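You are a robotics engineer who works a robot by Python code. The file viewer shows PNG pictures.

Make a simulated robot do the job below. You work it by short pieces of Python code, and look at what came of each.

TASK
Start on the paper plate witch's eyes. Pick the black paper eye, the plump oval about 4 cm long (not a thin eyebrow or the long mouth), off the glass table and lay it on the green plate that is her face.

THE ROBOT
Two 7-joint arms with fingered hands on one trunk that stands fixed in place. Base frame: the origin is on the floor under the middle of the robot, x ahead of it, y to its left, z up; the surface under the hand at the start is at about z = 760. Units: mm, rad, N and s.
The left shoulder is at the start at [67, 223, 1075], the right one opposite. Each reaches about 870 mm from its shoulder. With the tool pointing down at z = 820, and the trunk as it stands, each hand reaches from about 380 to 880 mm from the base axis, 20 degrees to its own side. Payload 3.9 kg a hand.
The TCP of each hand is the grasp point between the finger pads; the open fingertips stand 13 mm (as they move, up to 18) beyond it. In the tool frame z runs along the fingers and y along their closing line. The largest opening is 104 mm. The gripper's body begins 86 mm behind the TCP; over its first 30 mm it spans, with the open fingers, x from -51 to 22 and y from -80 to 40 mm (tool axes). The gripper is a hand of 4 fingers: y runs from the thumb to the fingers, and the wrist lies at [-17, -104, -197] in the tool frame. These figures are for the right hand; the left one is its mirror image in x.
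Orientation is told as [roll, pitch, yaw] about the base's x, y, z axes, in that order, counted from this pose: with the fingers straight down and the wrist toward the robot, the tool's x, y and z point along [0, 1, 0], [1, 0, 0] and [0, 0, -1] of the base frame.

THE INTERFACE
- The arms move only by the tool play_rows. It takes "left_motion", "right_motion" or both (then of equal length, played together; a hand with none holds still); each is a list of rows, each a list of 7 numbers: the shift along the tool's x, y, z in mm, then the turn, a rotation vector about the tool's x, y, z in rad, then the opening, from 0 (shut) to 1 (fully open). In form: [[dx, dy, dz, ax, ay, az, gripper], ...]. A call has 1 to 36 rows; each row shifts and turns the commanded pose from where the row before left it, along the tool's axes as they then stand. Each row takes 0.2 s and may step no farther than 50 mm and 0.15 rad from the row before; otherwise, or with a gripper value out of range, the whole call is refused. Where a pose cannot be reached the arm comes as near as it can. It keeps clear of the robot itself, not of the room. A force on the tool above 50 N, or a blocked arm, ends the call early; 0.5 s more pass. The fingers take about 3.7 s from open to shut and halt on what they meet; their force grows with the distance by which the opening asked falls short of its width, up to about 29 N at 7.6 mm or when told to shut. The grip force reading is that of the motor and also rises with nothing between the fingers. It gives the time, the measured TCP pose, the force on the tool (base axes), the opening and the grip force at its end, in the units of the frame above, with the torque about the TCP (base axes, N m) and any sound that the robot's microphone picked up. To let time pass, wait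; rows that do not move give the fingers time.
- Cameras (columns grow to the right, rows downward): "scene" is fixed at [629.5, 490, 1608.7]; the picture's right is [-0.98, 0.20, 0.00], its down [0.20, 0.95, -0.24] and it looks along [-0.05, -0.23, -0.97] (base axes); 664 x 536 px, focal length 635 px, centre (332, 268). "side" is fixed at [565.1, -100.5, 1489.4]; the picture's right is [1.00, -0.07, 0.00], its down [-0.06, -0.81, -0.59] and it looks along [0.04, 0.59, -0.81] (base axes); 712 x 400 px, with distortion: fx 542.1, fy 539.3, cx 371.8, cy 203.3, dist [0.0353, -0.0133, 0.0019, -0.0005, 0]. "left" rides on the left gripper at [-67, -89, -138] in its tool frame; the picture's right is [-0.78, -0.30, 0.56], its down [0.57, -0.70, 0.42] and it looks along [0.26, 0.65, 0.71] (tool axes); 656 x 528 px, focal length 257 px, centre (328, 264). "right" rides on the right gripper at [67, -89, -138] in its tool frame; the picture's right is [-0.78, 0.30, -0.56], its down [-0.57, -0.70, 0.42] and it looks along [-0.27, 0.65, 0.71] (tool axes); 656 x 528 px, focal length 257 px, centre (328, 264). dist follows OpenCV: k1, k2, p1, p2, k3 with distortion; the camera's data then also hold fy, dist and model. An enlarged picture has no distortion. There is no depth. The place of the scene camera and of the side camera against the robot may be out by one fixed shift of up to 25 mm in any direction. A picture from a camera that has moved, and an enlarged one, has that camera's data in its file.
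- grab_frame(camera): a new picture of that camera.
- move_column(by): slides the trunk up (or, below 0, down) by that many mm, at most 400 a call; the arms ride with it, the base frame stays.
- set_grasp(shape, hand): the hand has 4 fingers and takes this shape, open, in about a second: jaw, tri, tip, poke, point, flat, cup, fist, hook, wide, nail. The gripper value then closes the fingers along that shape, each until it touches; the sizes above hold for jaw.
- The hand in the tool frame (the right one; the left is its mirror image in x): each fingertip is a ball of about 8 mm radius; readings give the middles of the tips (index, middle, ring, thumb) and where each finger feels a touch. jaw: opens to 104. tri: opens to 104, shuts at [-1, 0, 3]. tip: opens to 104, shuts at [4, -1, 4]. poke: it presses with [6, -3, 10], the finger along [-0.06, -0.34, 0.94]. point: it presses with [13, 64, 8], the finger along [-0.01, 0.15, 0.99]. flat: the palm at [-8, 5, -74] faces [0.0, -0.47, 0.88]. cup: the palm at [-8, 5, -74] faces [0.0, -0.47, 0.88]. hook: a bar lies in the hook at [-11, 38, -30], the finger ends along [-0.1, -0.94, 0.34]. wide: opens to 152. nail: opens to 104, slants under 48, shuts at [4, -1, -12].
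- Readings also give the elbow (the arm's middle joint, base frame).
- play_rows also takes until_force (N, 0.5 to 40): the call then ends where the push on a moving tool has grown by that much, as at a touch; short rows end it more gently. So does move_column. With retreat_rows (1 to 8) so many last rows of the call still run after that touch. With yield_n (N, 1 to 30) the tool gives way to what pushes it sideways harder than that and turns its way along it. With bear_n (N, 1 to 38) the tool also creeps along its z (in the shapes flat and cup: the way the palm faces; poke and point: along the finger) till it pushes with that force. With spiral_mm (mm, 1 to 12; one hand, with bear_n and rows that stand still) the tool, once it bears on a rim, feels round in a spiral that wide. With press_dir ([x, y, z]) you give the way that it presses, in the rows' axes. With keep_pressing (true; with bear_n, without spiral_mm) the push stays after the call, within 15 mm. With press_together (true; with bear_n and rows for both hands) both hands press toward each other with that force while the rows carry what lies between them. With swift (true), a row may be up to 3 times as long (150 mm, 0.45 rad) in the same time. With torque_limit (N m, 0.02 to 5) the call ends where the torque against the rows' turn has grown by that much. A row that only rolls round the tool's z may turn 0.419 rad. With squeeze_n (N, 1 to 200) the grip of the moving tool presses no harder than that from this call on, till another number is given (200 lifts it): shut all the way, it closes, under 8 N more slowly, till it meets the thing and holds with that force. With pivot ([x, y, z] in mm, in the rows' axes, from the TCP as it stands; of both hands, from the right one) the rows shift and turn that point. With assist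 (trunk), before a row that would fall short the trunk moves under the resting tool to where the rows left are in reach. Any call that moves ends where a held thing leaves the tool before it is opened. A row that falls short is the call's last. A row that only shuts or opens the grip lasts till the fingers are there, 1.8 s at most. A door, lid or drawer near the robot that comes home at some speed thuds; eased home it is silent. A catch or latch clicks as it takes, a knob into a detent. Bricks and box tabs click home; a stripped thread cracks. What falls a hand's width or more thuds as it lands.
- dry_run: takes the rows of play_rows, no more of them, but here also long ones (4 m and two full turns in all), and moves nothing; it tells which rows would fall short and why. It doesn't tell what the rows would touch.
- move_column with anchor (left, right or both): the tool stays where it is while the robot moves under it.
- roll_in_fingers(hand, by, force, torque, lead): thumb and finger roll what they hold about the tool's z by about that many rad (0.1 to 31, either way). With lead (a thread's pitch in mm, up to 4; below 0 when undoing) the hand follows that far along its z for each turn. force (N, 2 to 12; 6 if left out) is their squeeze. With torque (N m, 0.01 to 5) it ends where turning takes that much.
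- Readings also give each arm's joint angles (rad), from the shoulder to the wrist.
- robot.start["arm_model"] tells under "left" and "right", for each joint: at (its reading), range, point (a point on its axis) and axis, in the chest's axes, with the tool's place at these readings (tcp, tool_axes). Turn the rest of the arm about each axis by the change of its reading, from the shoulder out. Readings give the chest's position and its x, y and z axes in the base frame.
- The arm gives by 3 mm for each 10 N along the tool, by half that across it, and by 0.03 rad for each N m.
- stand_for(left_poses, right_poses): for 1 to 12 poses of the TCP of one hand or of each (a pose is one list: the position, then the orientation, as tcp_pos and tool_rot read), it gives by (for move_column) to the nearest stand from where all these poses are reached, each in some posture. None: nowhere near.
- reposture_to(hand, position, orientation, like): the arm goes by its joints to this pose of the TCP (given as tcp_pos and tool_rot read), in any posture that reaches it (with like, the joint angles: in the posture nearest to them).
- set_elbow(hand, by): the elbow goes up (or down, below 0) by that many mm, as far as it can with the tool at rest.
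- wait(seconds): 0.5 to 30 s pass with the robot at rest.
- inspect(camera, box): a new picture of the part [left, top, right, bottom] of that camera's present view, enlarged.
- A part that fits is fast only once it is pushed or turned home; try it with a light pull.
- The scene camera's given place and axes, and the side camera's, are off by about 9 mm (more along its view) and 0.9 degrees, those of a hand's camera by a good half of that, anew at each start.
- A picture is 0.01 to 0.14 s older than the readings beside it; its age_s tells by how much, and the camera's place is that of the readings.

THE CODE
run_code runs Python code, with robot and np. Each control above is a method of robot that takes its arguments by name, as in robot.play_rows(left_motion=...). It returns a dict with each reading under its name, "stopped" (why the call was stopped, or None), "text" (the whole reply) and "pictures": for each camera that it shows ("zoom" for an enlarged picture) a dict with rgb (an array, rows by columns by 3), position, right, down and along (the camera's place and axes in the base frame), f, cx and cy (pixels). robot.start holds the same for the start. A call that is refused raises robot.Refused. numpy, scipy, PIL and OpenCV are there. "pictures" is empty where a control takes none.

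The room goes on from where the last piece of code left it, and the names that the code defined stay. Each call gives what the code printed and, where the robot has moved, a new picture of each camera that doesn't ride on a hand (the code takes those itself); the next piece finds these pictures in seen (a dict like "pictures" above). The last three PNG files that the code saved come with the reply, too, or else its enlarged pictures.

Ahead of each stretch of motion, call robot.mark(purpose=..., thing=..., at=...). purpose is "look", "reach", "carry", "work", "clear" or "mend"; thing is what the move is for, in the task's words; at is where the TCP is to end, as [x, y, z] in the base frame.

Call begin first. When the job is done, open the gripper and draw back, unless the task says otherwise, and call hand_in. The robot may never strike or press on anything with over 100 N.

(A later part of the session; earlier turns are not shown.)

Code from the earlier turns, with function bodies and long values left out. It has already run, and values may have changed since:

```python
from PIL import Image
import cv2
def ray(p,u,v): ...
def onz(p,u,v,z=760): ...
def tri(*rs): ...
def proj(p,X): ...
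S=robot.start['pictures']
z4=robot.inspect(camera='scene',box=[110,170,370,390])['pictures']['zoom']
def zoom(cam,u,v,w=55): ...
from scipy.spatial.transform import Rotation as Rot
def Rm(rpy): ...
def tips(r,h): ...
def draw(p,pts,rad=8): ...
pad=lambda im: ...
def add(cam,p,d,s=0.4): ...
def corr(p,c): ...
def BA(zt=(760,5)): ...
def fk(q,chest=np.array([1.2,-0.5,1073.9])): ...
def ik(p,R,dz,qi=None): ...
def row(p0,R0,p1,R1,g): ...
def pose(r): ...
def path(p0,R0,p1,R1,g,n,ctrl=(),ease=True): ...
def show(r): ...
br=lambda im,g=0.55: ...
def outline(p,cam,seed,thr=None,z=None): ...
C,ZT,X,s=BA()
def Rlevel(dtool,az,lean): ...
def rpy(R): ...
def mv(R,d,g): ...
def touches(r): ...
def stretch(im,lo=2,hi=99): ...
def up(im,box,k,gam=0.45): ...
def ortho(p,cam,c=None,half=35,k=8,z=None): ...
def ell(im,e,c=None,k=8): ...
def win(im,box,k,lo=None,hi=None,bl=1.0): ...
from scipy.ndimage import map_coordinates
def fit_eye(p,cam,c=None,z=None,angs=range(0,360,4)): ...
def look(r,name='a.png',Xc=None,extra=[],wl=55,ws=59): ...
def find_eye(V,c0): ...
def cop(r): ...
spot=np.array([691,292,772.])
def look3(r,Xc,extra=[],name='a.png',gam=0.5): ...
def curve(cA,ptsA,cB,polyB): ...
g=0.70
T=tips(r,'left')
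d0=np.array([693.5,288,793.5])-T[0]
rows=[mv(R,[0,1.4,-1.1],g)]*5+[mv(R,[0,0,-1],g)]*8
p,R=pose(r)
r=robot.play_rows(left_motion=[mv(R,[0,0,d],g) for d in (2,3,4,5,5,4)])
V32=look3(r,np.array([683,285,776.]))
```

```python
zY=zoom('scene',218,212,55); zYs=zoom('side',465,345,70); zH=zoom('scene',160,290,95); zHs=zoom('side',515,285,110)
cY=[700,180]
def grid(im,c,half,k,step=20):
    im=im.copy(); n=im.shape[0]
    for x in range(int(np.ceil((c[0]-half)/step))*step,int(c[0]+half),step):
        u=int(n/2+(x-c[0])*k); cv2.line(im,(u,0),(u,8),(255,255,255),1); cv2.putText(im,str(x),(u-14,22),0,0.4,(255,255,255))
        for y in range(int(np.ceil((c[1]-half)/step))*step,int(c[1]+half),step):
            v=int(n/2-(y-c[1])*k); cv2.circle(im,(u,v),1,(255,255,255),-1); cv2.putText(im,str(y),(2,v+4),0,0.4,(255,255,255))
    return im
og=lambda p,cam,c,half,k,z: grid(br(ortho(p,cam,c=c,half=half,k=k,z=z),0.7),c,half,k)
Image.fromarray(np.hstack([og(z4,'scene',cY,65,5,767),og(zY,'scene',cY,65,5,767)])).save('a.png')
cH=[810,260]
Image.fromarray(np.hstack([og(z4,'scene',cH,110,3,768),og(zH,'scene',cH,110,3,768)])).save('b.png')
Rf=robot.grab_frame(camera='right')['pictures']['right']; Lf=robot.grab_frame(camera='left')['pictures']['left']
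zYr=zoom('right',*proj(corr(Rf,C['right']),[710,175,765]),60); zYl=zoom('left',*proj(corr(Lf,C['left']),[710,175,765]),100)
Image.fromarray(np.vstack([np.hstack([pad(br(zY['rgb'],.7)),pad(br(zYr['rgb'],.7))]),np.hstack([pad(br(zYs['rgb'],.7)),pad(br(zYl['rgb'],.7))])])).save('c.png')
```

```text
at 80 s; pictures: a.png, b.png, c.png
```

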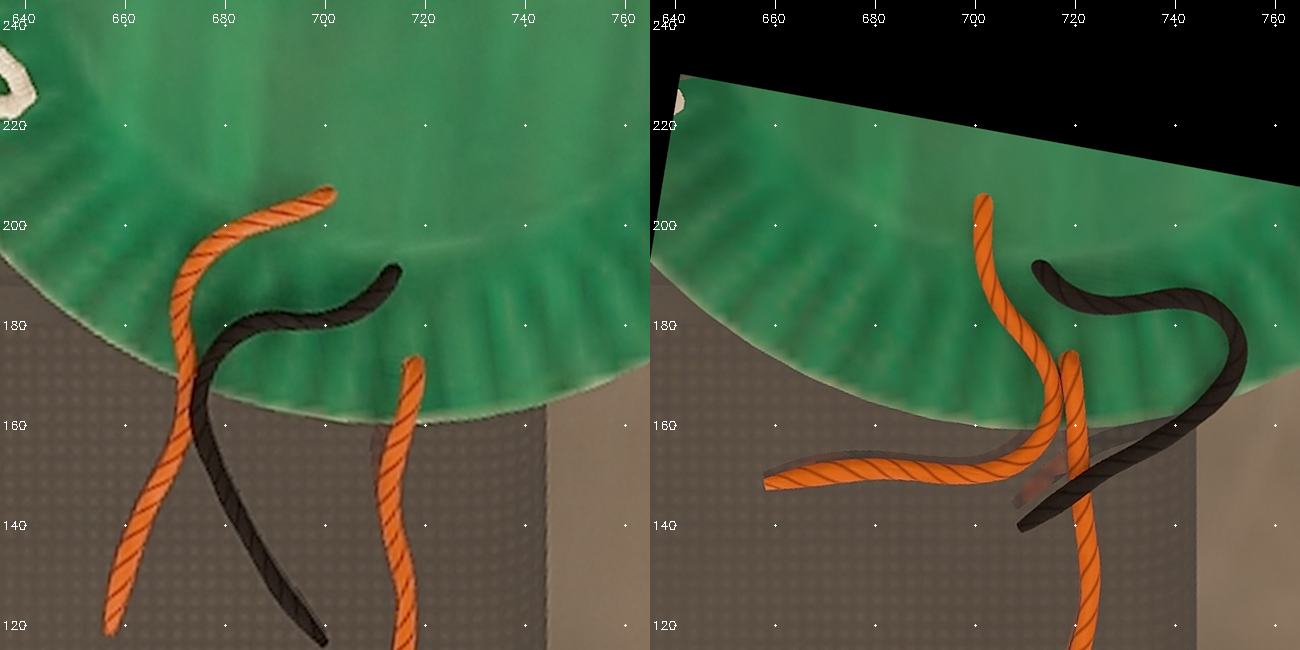

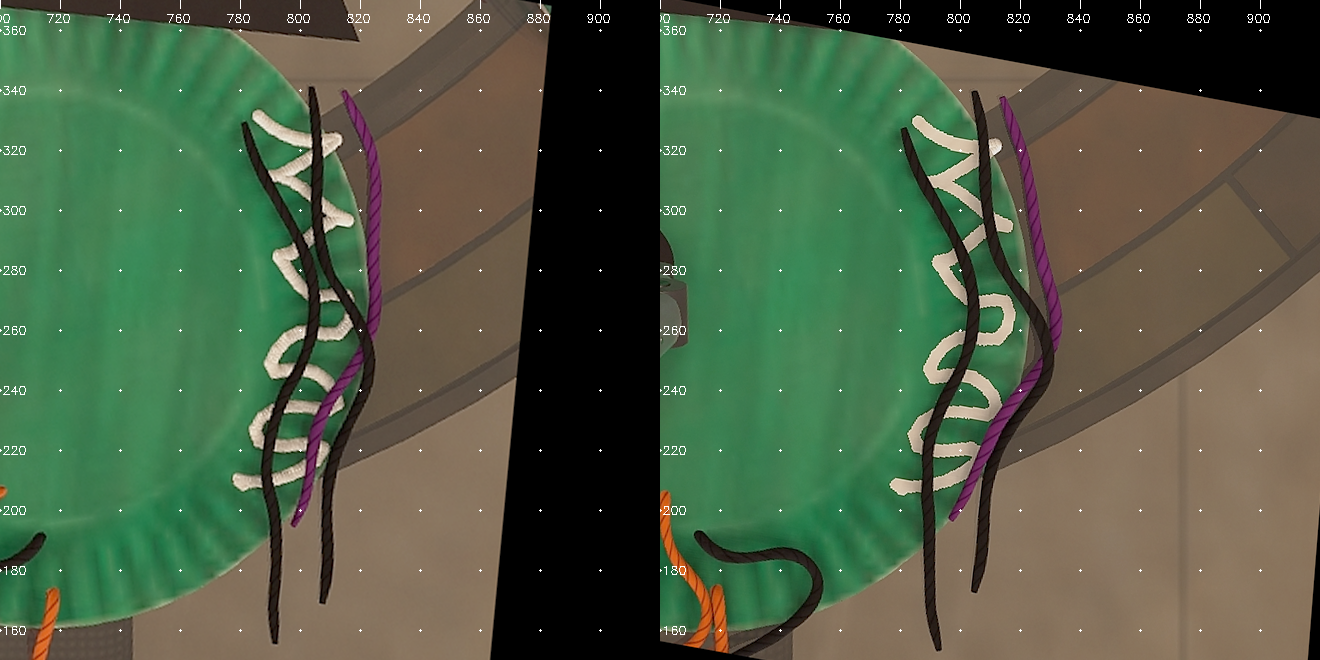

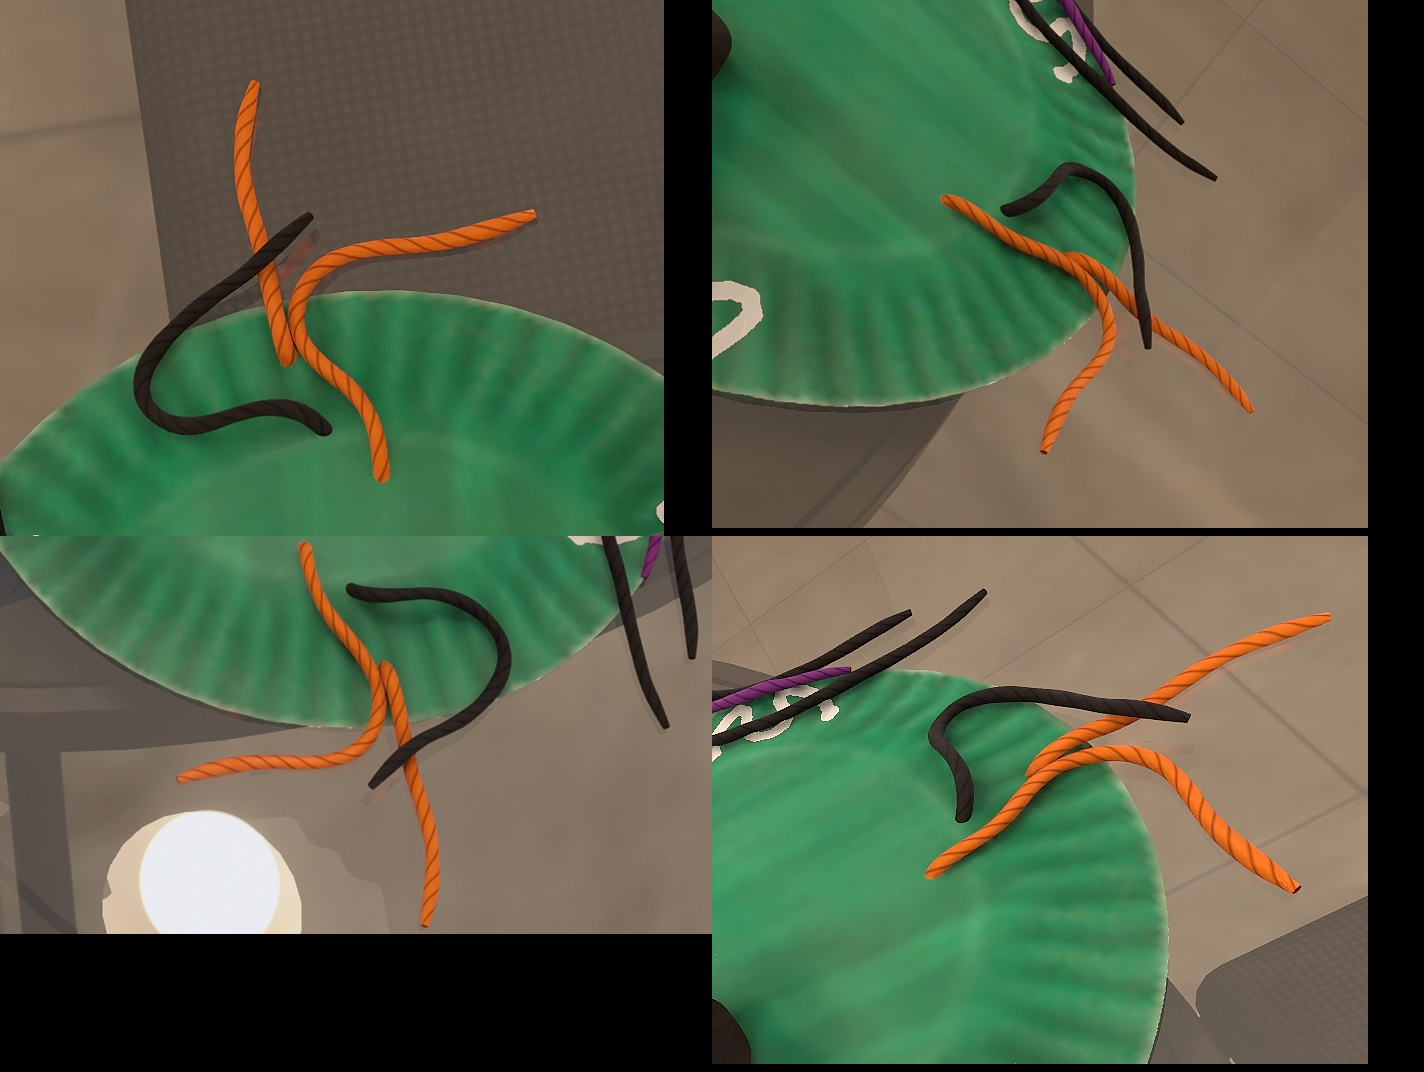

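```python
def eye_contour(q):
    a=q['rgb'].astype(int); m=((a[...,1]-a[...,0])<8).astype(np.uint8)
    m=cv2.morphologyEx(m,cv2.MORPH_OPEN,np.ones((3,3),np.uint8))
    n,lab=cv2.connectedComponents(m); m=(lab==lab[280,330]).astype(np.uint8)
    return max(cv2.findContours(m,cv2.RETR_EXTERNAL,cv2.CHAIN_APPROX_NONE)[0],key=len)[:,0],m
from scipy.ndimage import distance_transform_edt as edt
def heights(V,ref='side_c',others=('left_c','right_c')):
    cn,_=eye_contour(V[ref]); DT={}
    for o in others:
        c,m=eye_contour(V[o]); e=np.ones(m.shape,bool); e[c[:,1],c[:,0]]=False; DT[o]=edt(e)
    zs=np.arange(769,790,0.25)
    for u,v in cn[::45]:
        if v<125: continue
        P=[onz(V[ref],u,v,z) for z in zs]
        cost=[sum(map_coordinates(DT[o],proj(V[o],x)[::-1,None],order=1,mode='nearest')[0]**2 for o in others) for x in P]
        i=int(np.argmin(cost)); print((int(u),int(v)),P[i].round(1),round(cost[i]**.5/9.5,1))
heights(V32)
w0=lambda pts:np.array([[700+(u-325)/5,180-(v-325)/5] for u,v in pts]); w1=lambda pts:w0([(u-650,v) for u,v in pts])
def res(P,n=21):
    s=np.r_[0,np.cumsum(np.linalg.norm(np.diff(P,axis=0),axis=1))]; t=np.linspace(0,s[-1],n); return np.c_[np.interp(t,s,P[:,0]),np.interp(t,s,P[:,1])],s[-1]
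O0=w0([(333,195),(280,212),(225,232),(195,260),(180,305),(187,380),(180,440),(150,505),(125,560),(110,633)])
B0=w0([(397,268),(365,305),(325,320),(270,320),(225,340),(200,390),(205,450),(240,515),(280,585),(325,643)])
O1=w1([(983,197),(985,265),(1005,320),(1045,370),(1053,410),(1035,455),(990,474),(930,470),(870,468),(765,482)])
B1=w1([(1037,264),(1070,295),(1115,306),(1180,297),(1220,310),(1239,350),(1222,395),(1170,437),(1100,478),(1020,528)])
def cmp(A,B):
    a,la=res(A);b,lb=res(B); ang=lambda x:np.degrees(np.arctan2(*(x[-1]-x[0])[::-1]))
    print('len',round(la),round(lb),'middle moved',np.linalg.norm(a.mean(0)-b.mean(0)).round(1),'max',np.linalg.norm(a-b,axis=1).max().round(1),'chord',ang(a).round(),ang(b).round())
cmp(O0,O1);cmp(B0,B1)
a_,b_,c_,d_=corr(zY,C['scene']),corr(zYs,C['side']),corr(zYr,C['right']),corr(zYl,C['left'])
print('black tip',tri(ray(a_,311,215),ray(b_,371,786-536),ray(c_,1148-712,347),ray(d_,1189-712,718-536)))
print('orange tip',tri(ray(a_,535,213),ray(b_,178,779-536),ray(c_,1045-712,452),ray(d_,1297-712,889-536)))
```

```text
(323, 151) [685.3 303.1 769. ] 1.6
(293, 134) [680.7 299.2 779.5] 0.9
(248, 145) [676.  299.2 777.8] 0.9
(203, 163) [671.1 297.8 777. ] 0.4
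(164, 199) [666.2 292.9 778.2] 0.3
(155, 244) [664.5 287.2 778.7] 0.6
(165, 289) [664.9 281.8 778.8] 0.7
(190, 334) [666.9 276.5 778.2] 0.8
(225, 374) [670.3 272.8 776. ] 0.7
(268, 408) [674.6 269.8 773.5] 0.8
(313, 424) [679.8 270.1 769. ] 0.6
(358, 415) [683.  265.6 778.5] 0.8
(403, 395) [687.6 266.3 781. ] 0.7
(448, 382) [692.7 268.3 779.5] 0.4
(493, 359) [698.2 271.9 777.2] 0.2
(522, 318) [702.3 277.6 775.5] 0.7
(527, 273) [703.8 283.3 774.8] 0.8
(508, 228) [702.5 288.8 775. ] 1.7
(466, 187) [699.4 295.8 772. ] 1.4
(450, 191) [697.1 293.8 774.8] 2.0
(408, 204) [690.1 285.1 787.5] 2.9
(373, 192) [686.8 287.3 786.8] 3.4
(381, 167) [688.5 291.5 784.5] 2.0
(414, 158) [693.3 296.2 778. ] 1.4
(458, 161) [699.2 299.5 771.2] 0.7
(502, 146) [704.6 302.4 769. ] 3.4
len 109 111 middle moved 22.9 max 46.8 chord -117.0 -127.0
len 108 107 middle moved 43.5 max 77.0 chord -101.0 -94.0
black tip (array([708.929, 138.963, 766.079]), [np.float64(0.26531418908532306), np.float64(0.7618757186895824), np.float64(0.9476814514775501), np.float64(0.3228824618873839)])
orange tip (array([658.024, 145.959, 761.964]), [np.float64(0.33752118846313656), np.float64(0.723753866366874), np.float64(1.0354622665817588), np.float64(0.29299835655041073)])
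at 80 s; pictures: none, as the robot has not moved
```

```python
p,R=pose(r); Ry=Rm([0,0.22,-1.1]); ic=np.array([-11,43.3,3.8])
tgt=np.array([664.5,147.3,762+2+8+7]); py=tgt-Ry@ic
q=np.array(r['left_joint angles'])
for t_ in (tgt,[650,122,772],[713,142,772],[678,100,772]):
    q,e=ik(np.array(t_)-Ry@ic,Ry,-16,q); a,b,J=fk(q,np.array(r['chest position'])); print(q,round(e,2),'elbow',J[3].round(),'wrist',J[5].round(),'cam',(a+b@[-67,-89,-138]).round(),'thumb',(a+b@[0,-45,3]).round())
print(tips(r,'right').round())
rows=path(p,R,py,Ry,g,15,ctrl=[p+[5,-5,25],py+[10,10,35]])
d=robot.dry_run(left_motion=rows); print(d['text'])
pp,RR=p,R; dm=[]
for w_ in rows:
    pp=pp+RR@w_[:3]; RR=RR@Rot.from_rotvec(w_[3:6]).as_matrix(); dm.append(np.linalg.norm(pp+RR@[-67,-89,-138]-tips(r,'right')[0]))
print(min(dm))
if 'every row' in d['text'] and min(dm)>80:
    robot.mark(purpose='mend',thing='orange yarn on the plate',at=list(map(float,py-[0,0,7])))
    r=robot.play_rows(left_motion=rows); show(r); r33=r
    T=tips(r,'left'); V33=look3(r,np.r_[T[0,:2],766],extra=[T[0],np.r_[T[0,:2],762]],gam=0.7)
```

```text
[ 0.823  0.549 -0.383  1.363  1.053 -1.584 -0.577] 0.0 elbow [312. 330. 918.] wrist [ 643.  250. 1007.] cam [569. 210. 946.] thumb [635. 230. 799.]
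[ 0.783  0.526 -0.404  1.446  1.023 -1.581 -0.511] 0.0 elbow [305. 326. 906.] wrist [ 629.  225. 1000.] cam [555. 185. 939.] thumb [620. 204. 792.]
[ 1.012  0.468 -0.438  1.003  1.063 -1.493 -0.707] 0.0 elbow [346. 293. 955.] wrist [ 692.  245. 1000.] cam [618. 205. 939.] thumb [683. 224. 792.]
[ 0.893  0.462 -0.445  1.272  1.014 -1.536 -0.541] 0.0 elbow [327. 300. 923.] wrist [ 657.  203. 1000.] cam [583. 163. 939.] thumb [648. 182. 792.]
[[560. 102. 934.]
 [561.  78. 933.]
 [560.  55. 937.]
 [440.  89. 934.]]
every row is in reach
left fingertips at the last pose, as now bent (base frame): [[665.0, 147.0, 779.0], [669.0, 188.0, 838.0], [685.0, 198.0, 846.0], [636.0, 229.0, 799.0]]
105.74097014131678
time: 82.9
left_tcp_pos: [655.4, 189.3, 792.7]
left_tool_rot: [-0.007, 0.222, -1.1]
left_ft_force: [-0.2, 0.5, 0.2]
left_torque: [0.03, 0.02, 0.04]
left_gripper_width: 71.4
left_finger_force: 0.1
left_shape: tip
left_fingertips: [[-11.1, 42.7, 3.0], [11.5, -2.8, -45.5], [29.9, -6.9, -54.1], [0.3, -45.1, 3.2]]
left_joint angles: [0.857, 0.614, -0.471, 1.36, 1.145, -1.531, -0.546]
left_elbow: [314.5, 342.5, 933.3]
left joints allow a turn about the tool's z of: [0.698, -0.698]
trunk travel left (down, up): [-510.0, 430.0]
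chest position: [0.6, 0.3, 1058.1] 
stopped None 
tips [[664.1, 147.7, 780.4], [669.2, 188.2, 837.6], [684.7, 198.5, 846.8], [635.4, 229.3, 799.5]]
at 83 s; pictures: scene, side, a.png
```

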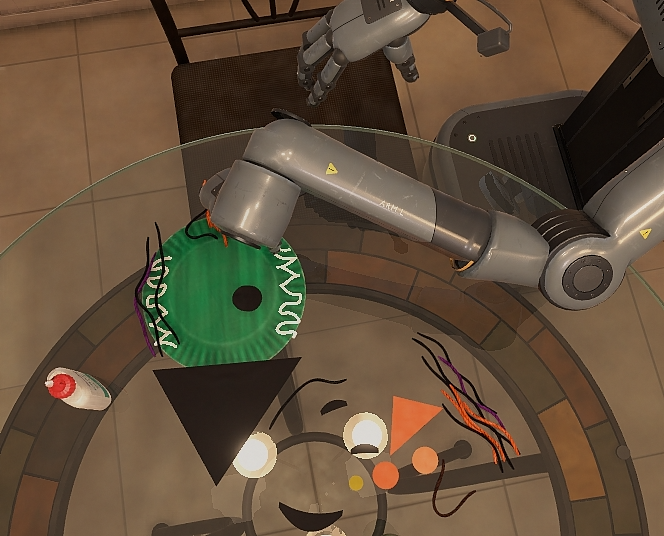

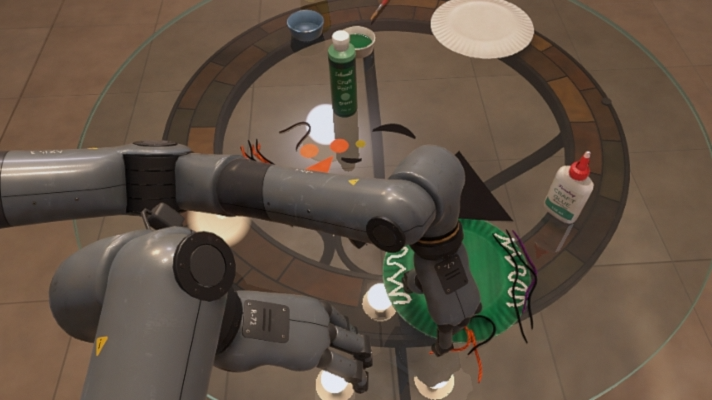

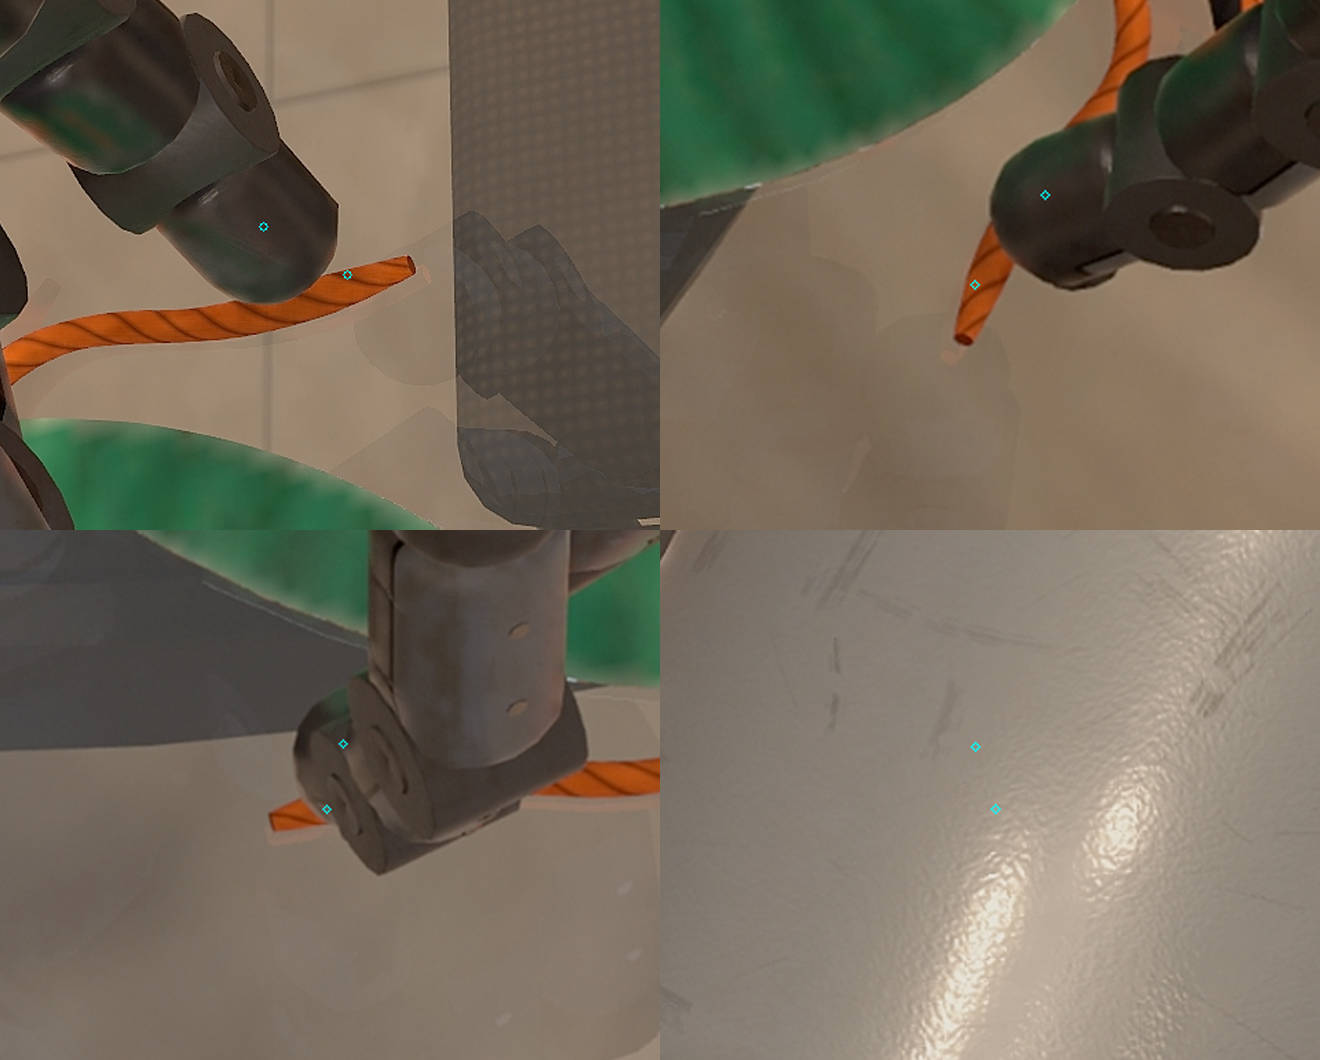

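```python
p,R=pose(r); dn=list(map(float,R.T@[0,0,-1.]))
rows=[mv(R,[0.4,1.0,-2.5],g)]*2+[mv(R,[0,0,-0.8],g)]*7
r=robot.play_rows(left_motion=rows,until_force=1.2); show(r)
p,R=pose(r); T=tips(r,'left'); dv=np.r_[np.array([650,123])-T[0,:2],0]
robot.mark(purpose='mend',thing='orange yarn on the plate',at=list(map(float,p+dv)))
r=robot.play_rows(left_motion=path(p,R,p+dv,R,g,9,ctrl=[p+[-12,-6,0]]),bear_n=1.0,press_dir=dn); show(r); r34=r
def yarnview(name='a.png',c=[700,150,765]):
    o={}
    for cam,w in (('right',75),('side',90),('left',130),('scene',70)):
        o[cam]=zoom(cam,*proj(corr(robot.grab_frame(camera=cam)['pictures'][cam],C[cam]),c),w)
    Image.fromarray(np.vstack([np.hstack([og(o[k],k,c,70,4,765) for k in ks]) for ks in (('right','side'),('left','scene'))])).save(name); return o
Y34=yarnview()
```

```text
time: 85.2
left_tcp_pos: [657.1, 189.6, 784.2]
left_tool_rot: [-0.008, 0.218, -1.1]
left_ft_force: [-0.8, -0.1, 1.1]
left_torque: [-0.1, -0.03, -0.03]
left_gripper_width: 75.5
left_finger_force: 0.1
left_shape: tip
left_fingertips: [[-11.1, 43.2, 5.2], [11.5, -2.8, -45.5], [29.9, -6.9, -54.1], [0.3, -45.1, 3.2]]
left_joint angles: [0.85, 0.609, -0.475, 1.342, 1.141, -1.515, -0.56]
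left_elbow: [312.3, 338.9, 928.0]
left joints allow a turn about the tool's z of: [0.698, -0.698]
trunk travel left (down, up): [-510.0, 430.0]
chest position: [0.3, 0.2, 1058.1]
stopped in row 9 (left hand): the force on the tool changed by as much as was asked; the commanded pose now lies on the row's line, as far along as the tool got 
stopped stopped in row 9 (left hand): the force on the tool changed by as much as was asked; the commanded pose now lies on the row's line, as far along as the tool got 
tips [[665.8, 147.9, 769.9], [670.9, 188.7, 829.1], [686.4, 199.0, 838.3], [637.1, 229.6, 790.8]]
time: 87.5
left_tcp_pos: [641.3, 166.8, 784.8]
left_tool_rot: [-0.008, 0.22, -1.1]
left_ft_force: [0.0, -0.3, 0.7]
left_torque: [-0.02, 0.0, 0.01]
left_gripper_width: 72.3
left_finger_force: 0.1
left_shape: tip
left_fingertips: [[-11.2, 42.8, 4.1], [11.5, -2.8, -45.5], [29.9, -6.9, -54.1], [0.3, -45.1, 3.2]]
left_joint angles: [0.815, 0.599, -0.487, 1.442, 1.115, -1.522, -0.482]
left_elbow: [305.2, 341.8, 921.2]
left joints allow a turn about the tool's z of: [0.873, -0.524]
trunk travel left (down, up): [-510.0, 430.0]
chest position: [0.5, 0.3, 1058.1] 
stopped None 
tips [[649.8, 125.3, 771.5], [655.1, 165.8, 829.7], [670.6, 176.1, 838.9], [621.3, 206.8, 791.5]]
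at 88 s; pictures: scene, side, a.png
```

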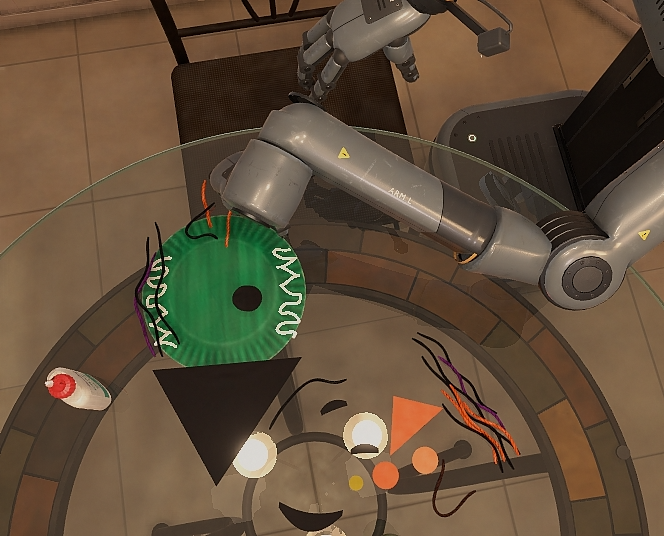

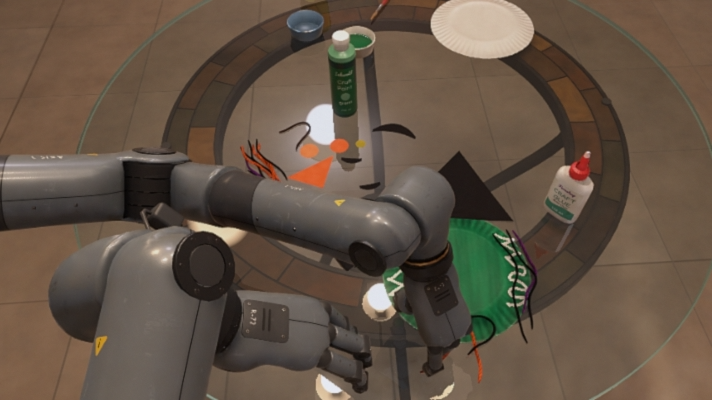

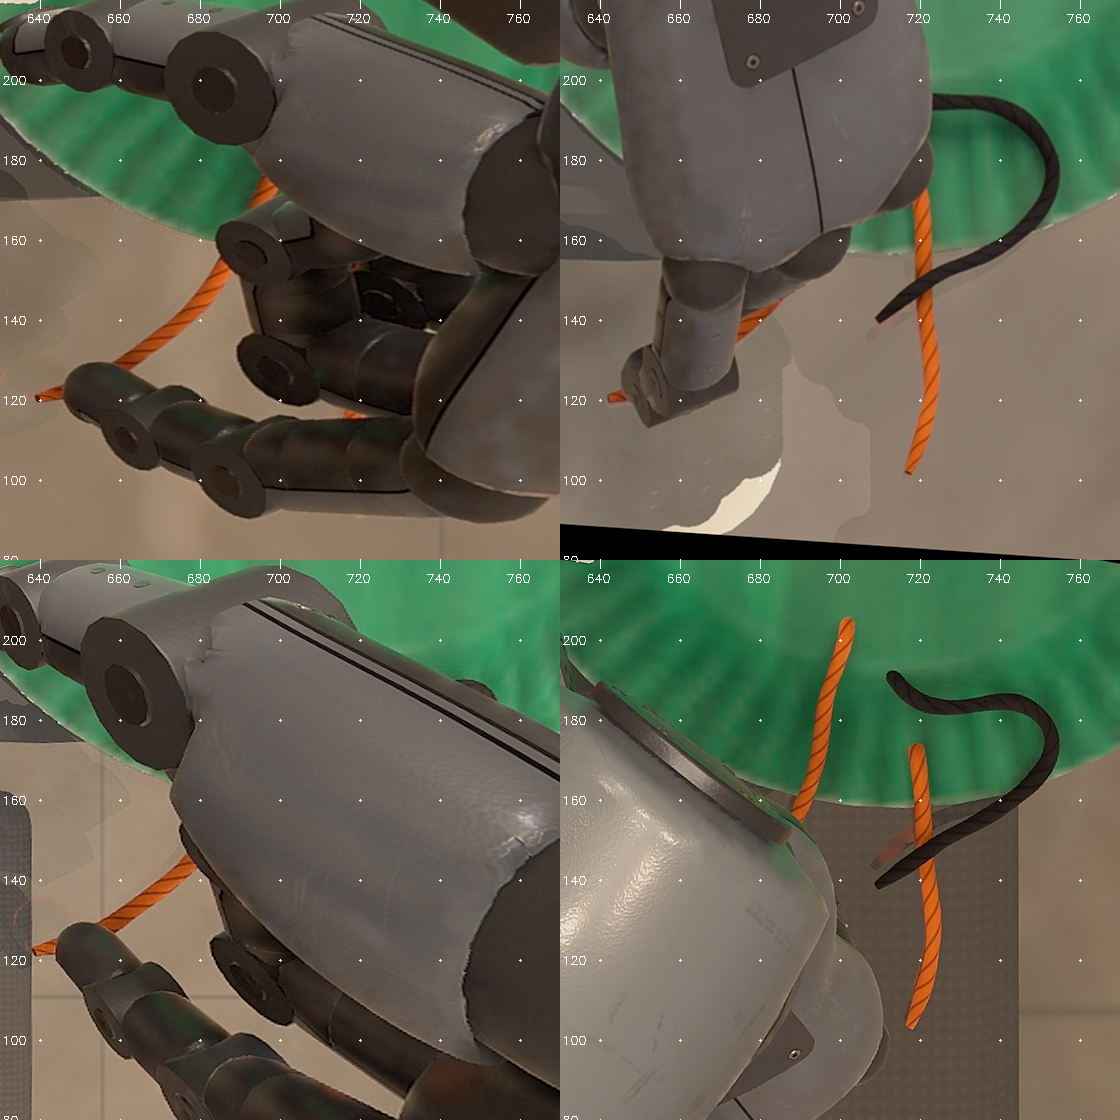

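```python
p,R=pose(r); T=tips(r,'left'); pb=np.array([712.5,142.8,782])-R@ic
robot.mark(purpose='mend',thing='black yarn on the plate',at=list(map(float,pb-[0,0,10])))
r=robot.play_rows(left_motion=path(p,R,pb,R,g,9,ctrl=[p+[0,0,22],pb+[-10,-3,10]])); show(r); r35=r
T=tips(r,'left'); V35=look3(r,np.r_[T[0,:2],768],extra=[T[0],np.r_[T[0,:2],766],np.r_[T[0,:2],762]],gam=0.7,name='b.png')
Y35=yarnview()
```

```text
time: 89.6
left_tcp_pos: [702.9, 183.8, 793.6]
left_tool_rot: [-0.009, 0.222, -1.101]
left_ft_force: [0.9, -0.4, 0.5]
left_torque: [0.0, 0.04, -0.02]
left_gripper_width: 72.8
left_finger_force: 0.0
left_shape: tip
left_fingertips: [[-11.2, 42.8, 4.1], [11.5, -2.8, -45.5], [29.9, -6.9, -54.1], [0.3, -45.1, 3.2]]
left_joint angles: [1.045, 0.515, -0.517, 1.009, 1.152, -1.475, -0.677]
left_elbow: [347.6, 300.4, 965.3]
left joints allow a turn about the tool's z of: [0.349, -0.873]
trunk travel left (down, up): [-510.0, 430.0]
chest position: [0.7, 0.3, 1058.1] 
stopped None 
tips [[711.4, 142.3, 780.3], [716.8, 182.7, 838.5], [732.3, 193.0, 847.6], [682.9, 223.8, 800.4]]
at 90 s; pictures: scene, side, b.png, a.png
```

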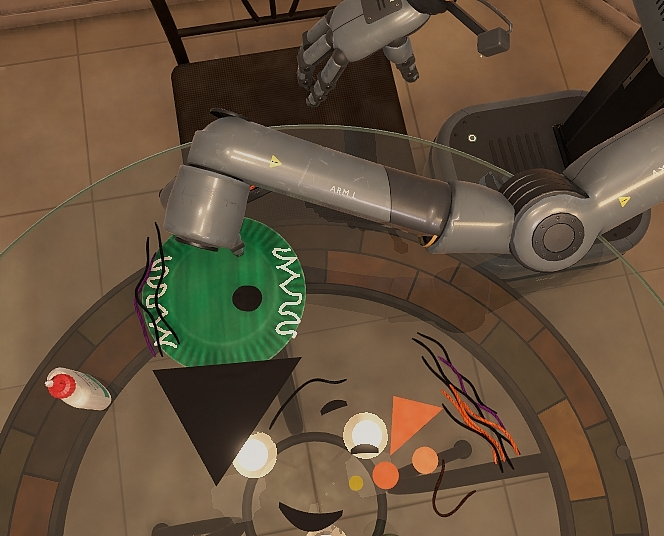

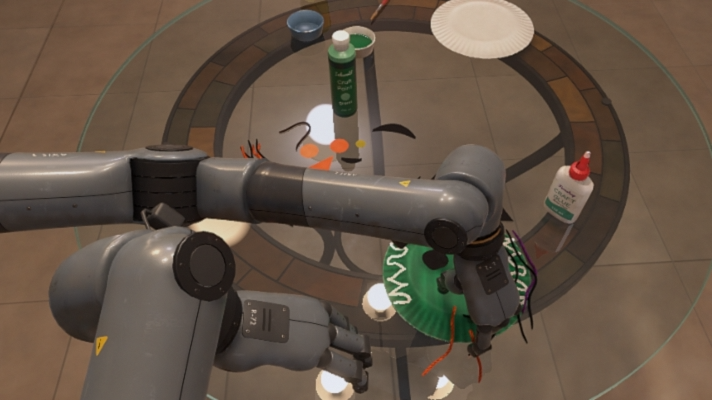

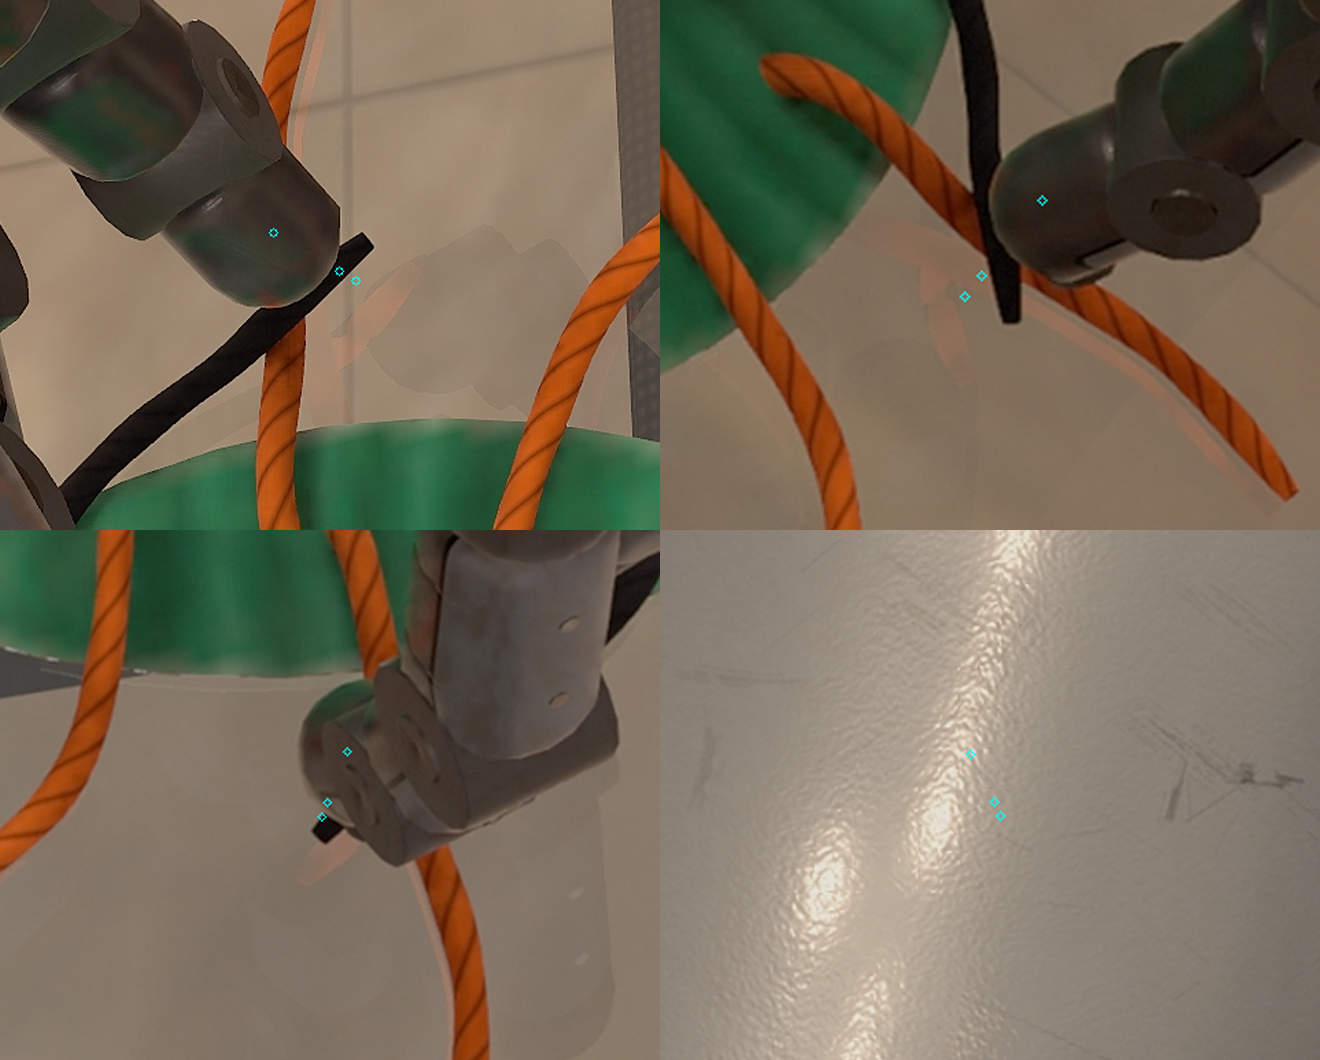

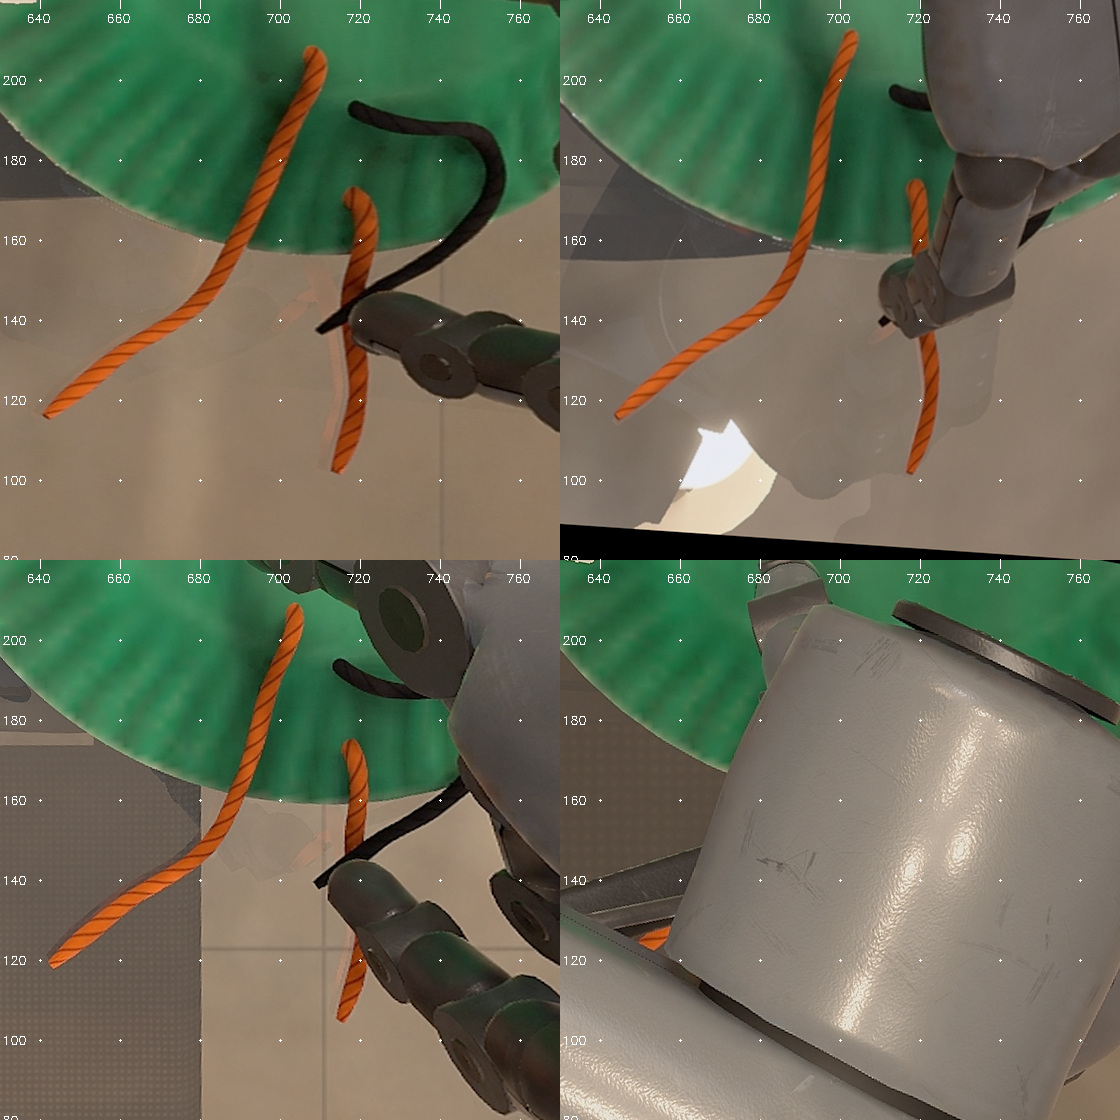

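```python
p,R=pose(r); dn=list(map(float,R.T@[0,0,-1.]))
rows=[mv(R,[0.4,-0.1,-2.5],g)]*2+[mv(R,[0,0,-0.8],g)]*9
r=robot.play_rows(left_motion=rows,until_force=1.2); show(r)
p,R=pose(r); T=tips(r,'left'); dv=np.r_[np.array([678,100])-T[0,:2],0]
robot.mark(purpose='mend',thing='black yarn on the plate',at=list(map(float,p+dv)))
r=robot.play_rows(left_motion=path(p,R,p+dv,R,g,13,ctrl=[p+[-26,-17,0]]),bear_n=1.0,press_dir=dn); show(r); r36=r
Y36=yarnview()
```

```text
time: 92.9
left_tcp_pos: [704.9, 183.1, 784.5]
left_tool_rot: [-0.007, 0.22, -1.101]
left_ft_force: [-0.5, 0.2, 0.3]
left_torque: [0.01, -0.02, -0.01]
left_gripper_width: 72.9
left_finger_force: 0.1
left_shape: tip
left_fingertips: [[-11.2, 42.8, 4.1], [11.5, -2.8, -45.5], [29.9, -6.9, -54.1], [0.3, -45.1, 3.2]]
left_joint angles: [1.038, 0.506, -0.522, 0.991, 1.147, -1.457, -0.691]
left_elbow: [346.5, 300.4, 963.2]
left joints allow a turn about the tool's z of: [0.175, -0.873]
trunk travel left (down, up): [-510.0, 430.0]
chest position: [0.5, 0.3, 1058.1]
stopped in row 10 (left hand): the force on the tool changed by as much as was asked; the commanded pose now lies on the row's line, as far along as the tool got 
stopped stopped in row 10 (left hand): the force on the tool changed by as much as was asked; the commanded pose now lies on the row's line, as far along as the tool got 
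tips [[713.4, 141.6, 771.2], [718.7, 182.0, 829.4], [734.2, 192.3, 838.6], [684.9, 223.1, 791.2]]
time: 96.0
left_tcp_pos: [669.3, 140.9, 782.3]
left_tool_rot: [-0.007, 0.22, -1.101]
left_ft_force: [-0.6, 0.4, 2.1]
left_torque: [-0.07, -0.02, 0.01]
left_gripper_width: 72.8
left_finger_force: 0.0
left_shape: tip
left_fingertips: [[-11.2, 42.8, 4.1], [11.5, -2.8, -45.5], [29.9, -6.9, -54.1], [0.3, -45.1, 3.2]]
left_joint angles: [0.922, 0.513, -0.524, 1.264, 1.096, -1.489, -0.515]
left_elbow: [328.9, 307.8, 934.4]
left joints allow a turn about the tool's z of: [0.524, -0.349]
trunk travel left (down, up): [-510.0, 430.0]
chest position: [0.4, 0.3, 1058.1] 
stopped None 
tips [[677.8, 99.4, 769.0], [683.1, 139.8, 827.2], [698.6, 150.1, 836.4], [649.3, 180.9, 789.0]]
at 97 s; pictures: scene, side, a.png
```

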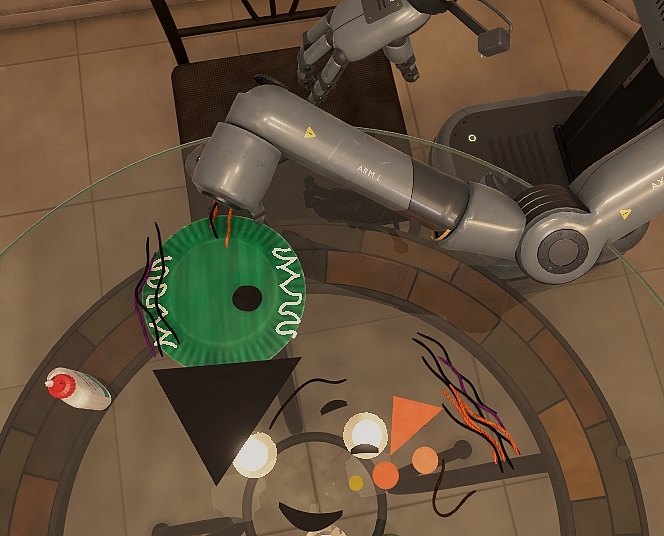

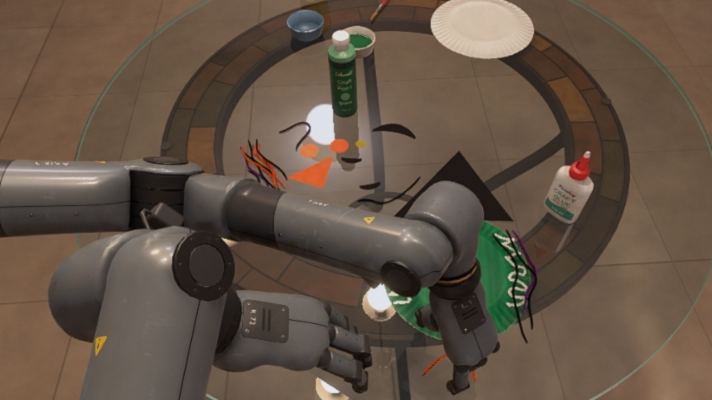

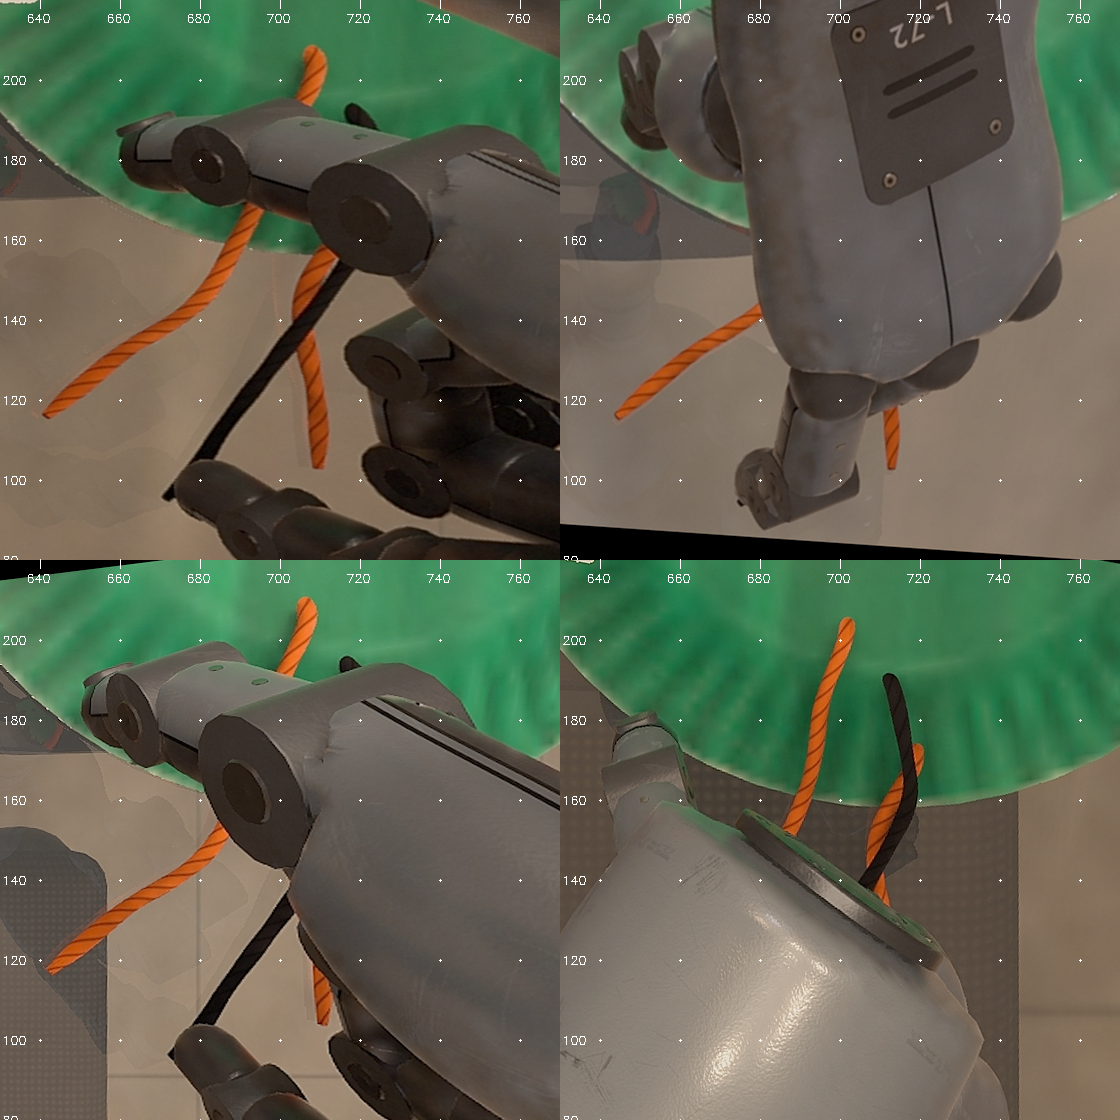

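```python
p,R=pose(r); pe=np.array([535,375,955.]); Re=Rm([0,0,-0.15])
rows=path(p,R,pe,Re,lambda t:min(1,max(g,g+(t-0.25)*0.6)),18,ctrl=[p+[3,0,70],np.array([660,330,930.])])
d=robot.dry_run(left_motion=rows); print(d['text'])
pp,RR=p,R; dm=[]
for w_ in rows:
    pp=pp+RR@w_[:3]; RR=RR@Rot.from_rotvec(w_[3:6]).as_matrix(); dm.append(min(np.linalg.norm(pp+RR@[-67,-89,-138]-x) for x in ([560,102,934],[550,102,980],[520,102,1020])))
print(np.round(dm))
if 'every row' in d['text'] and min(dm)>60:
    robot.mark(purpose='clear',thing='black paper eye',at=list(map(float,pe)))
    r=robot.play_rows(left_motion=rows); show(r); r37=r
    zF=robot.inspect(camera='scene',box=[110,150,370,370])['pictures']['zoom']
    cF=[720,235]
    Image.fromarray(np.hstack([og(z4,'scene',cF,160,2,768),og(zF,'scene',cF,160,2,768)])).save('a.png')
    V37=look3(r,np.array([683,284,775.]),name='b.png',gam=0.6)
    n1=robot.grab_frame(camera='side')['pictures']['side']['rgb']; n2=robot.grab_frame(camera='scene')['pictures']['scene']['rgb']
    ov=lambda a,b:br(np.dstack([a.mean(2),b.mean(2),b.mean(2)]).astype(np.uint8),0.7)
    Image.fromarray(np.hstack([pad(ov(S['side']['rgb'],n1)),ov(S['scene']['rgb'],n2)])).save('c.png')
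```

```text
every row is in reach
left fingertips at the last pose, as now bent (base frame): [[575.0, 358.0, 952.0], [533.0, 386.0, 1002.0], [532.0, 405.0, 1010.0], [490.0, 382.0, 953.0]]
[ 64.  63.  64.  69.  71.  78.  92. 112. 129. 148. 169. 188. 206. 220.
 231. 240. 245. 246.]
time: 101.1
left_tcp_pos: [534.8, 375.5, 956.3]
left_tool_rot: [0.001, -0.001, -0.148]
left_ft_force: [-0.4, -0.6, 0.6]
left_torque: [0.0, 0.02, 0.01]
left_gripper_width: 99.1
left_finger_force: 0.1
left_shape: tip
left_fingertips: [[-12.5, 57.6, 3.5], [11.5, -2.8, -45.5], [29.9, -6.9, -54.1], [-0.7, -59.6, 0.9]]
left_joint angles: [0.339, 0.923, 0.23, 2.1, 1.004, -1.73, 0.267]
left_elbow: [181.9, 451.4, 908.9]
left joints allow a turn about the tool's z of: [3.316, -2.618]
trunk travel left (down, up): [-510.0, 430.0]
chest position: [0.5, 0.4, 1058.1] 
stopped None 
tips [[589.9, 354.6, 952.8], [533.7, 387.2, 1001.8], [532.3, 406.0, 1010.4], [475.7, 383.6, 955.3]]
at 101 s; pictures: scene, side, a.png, b.png, c.png
```

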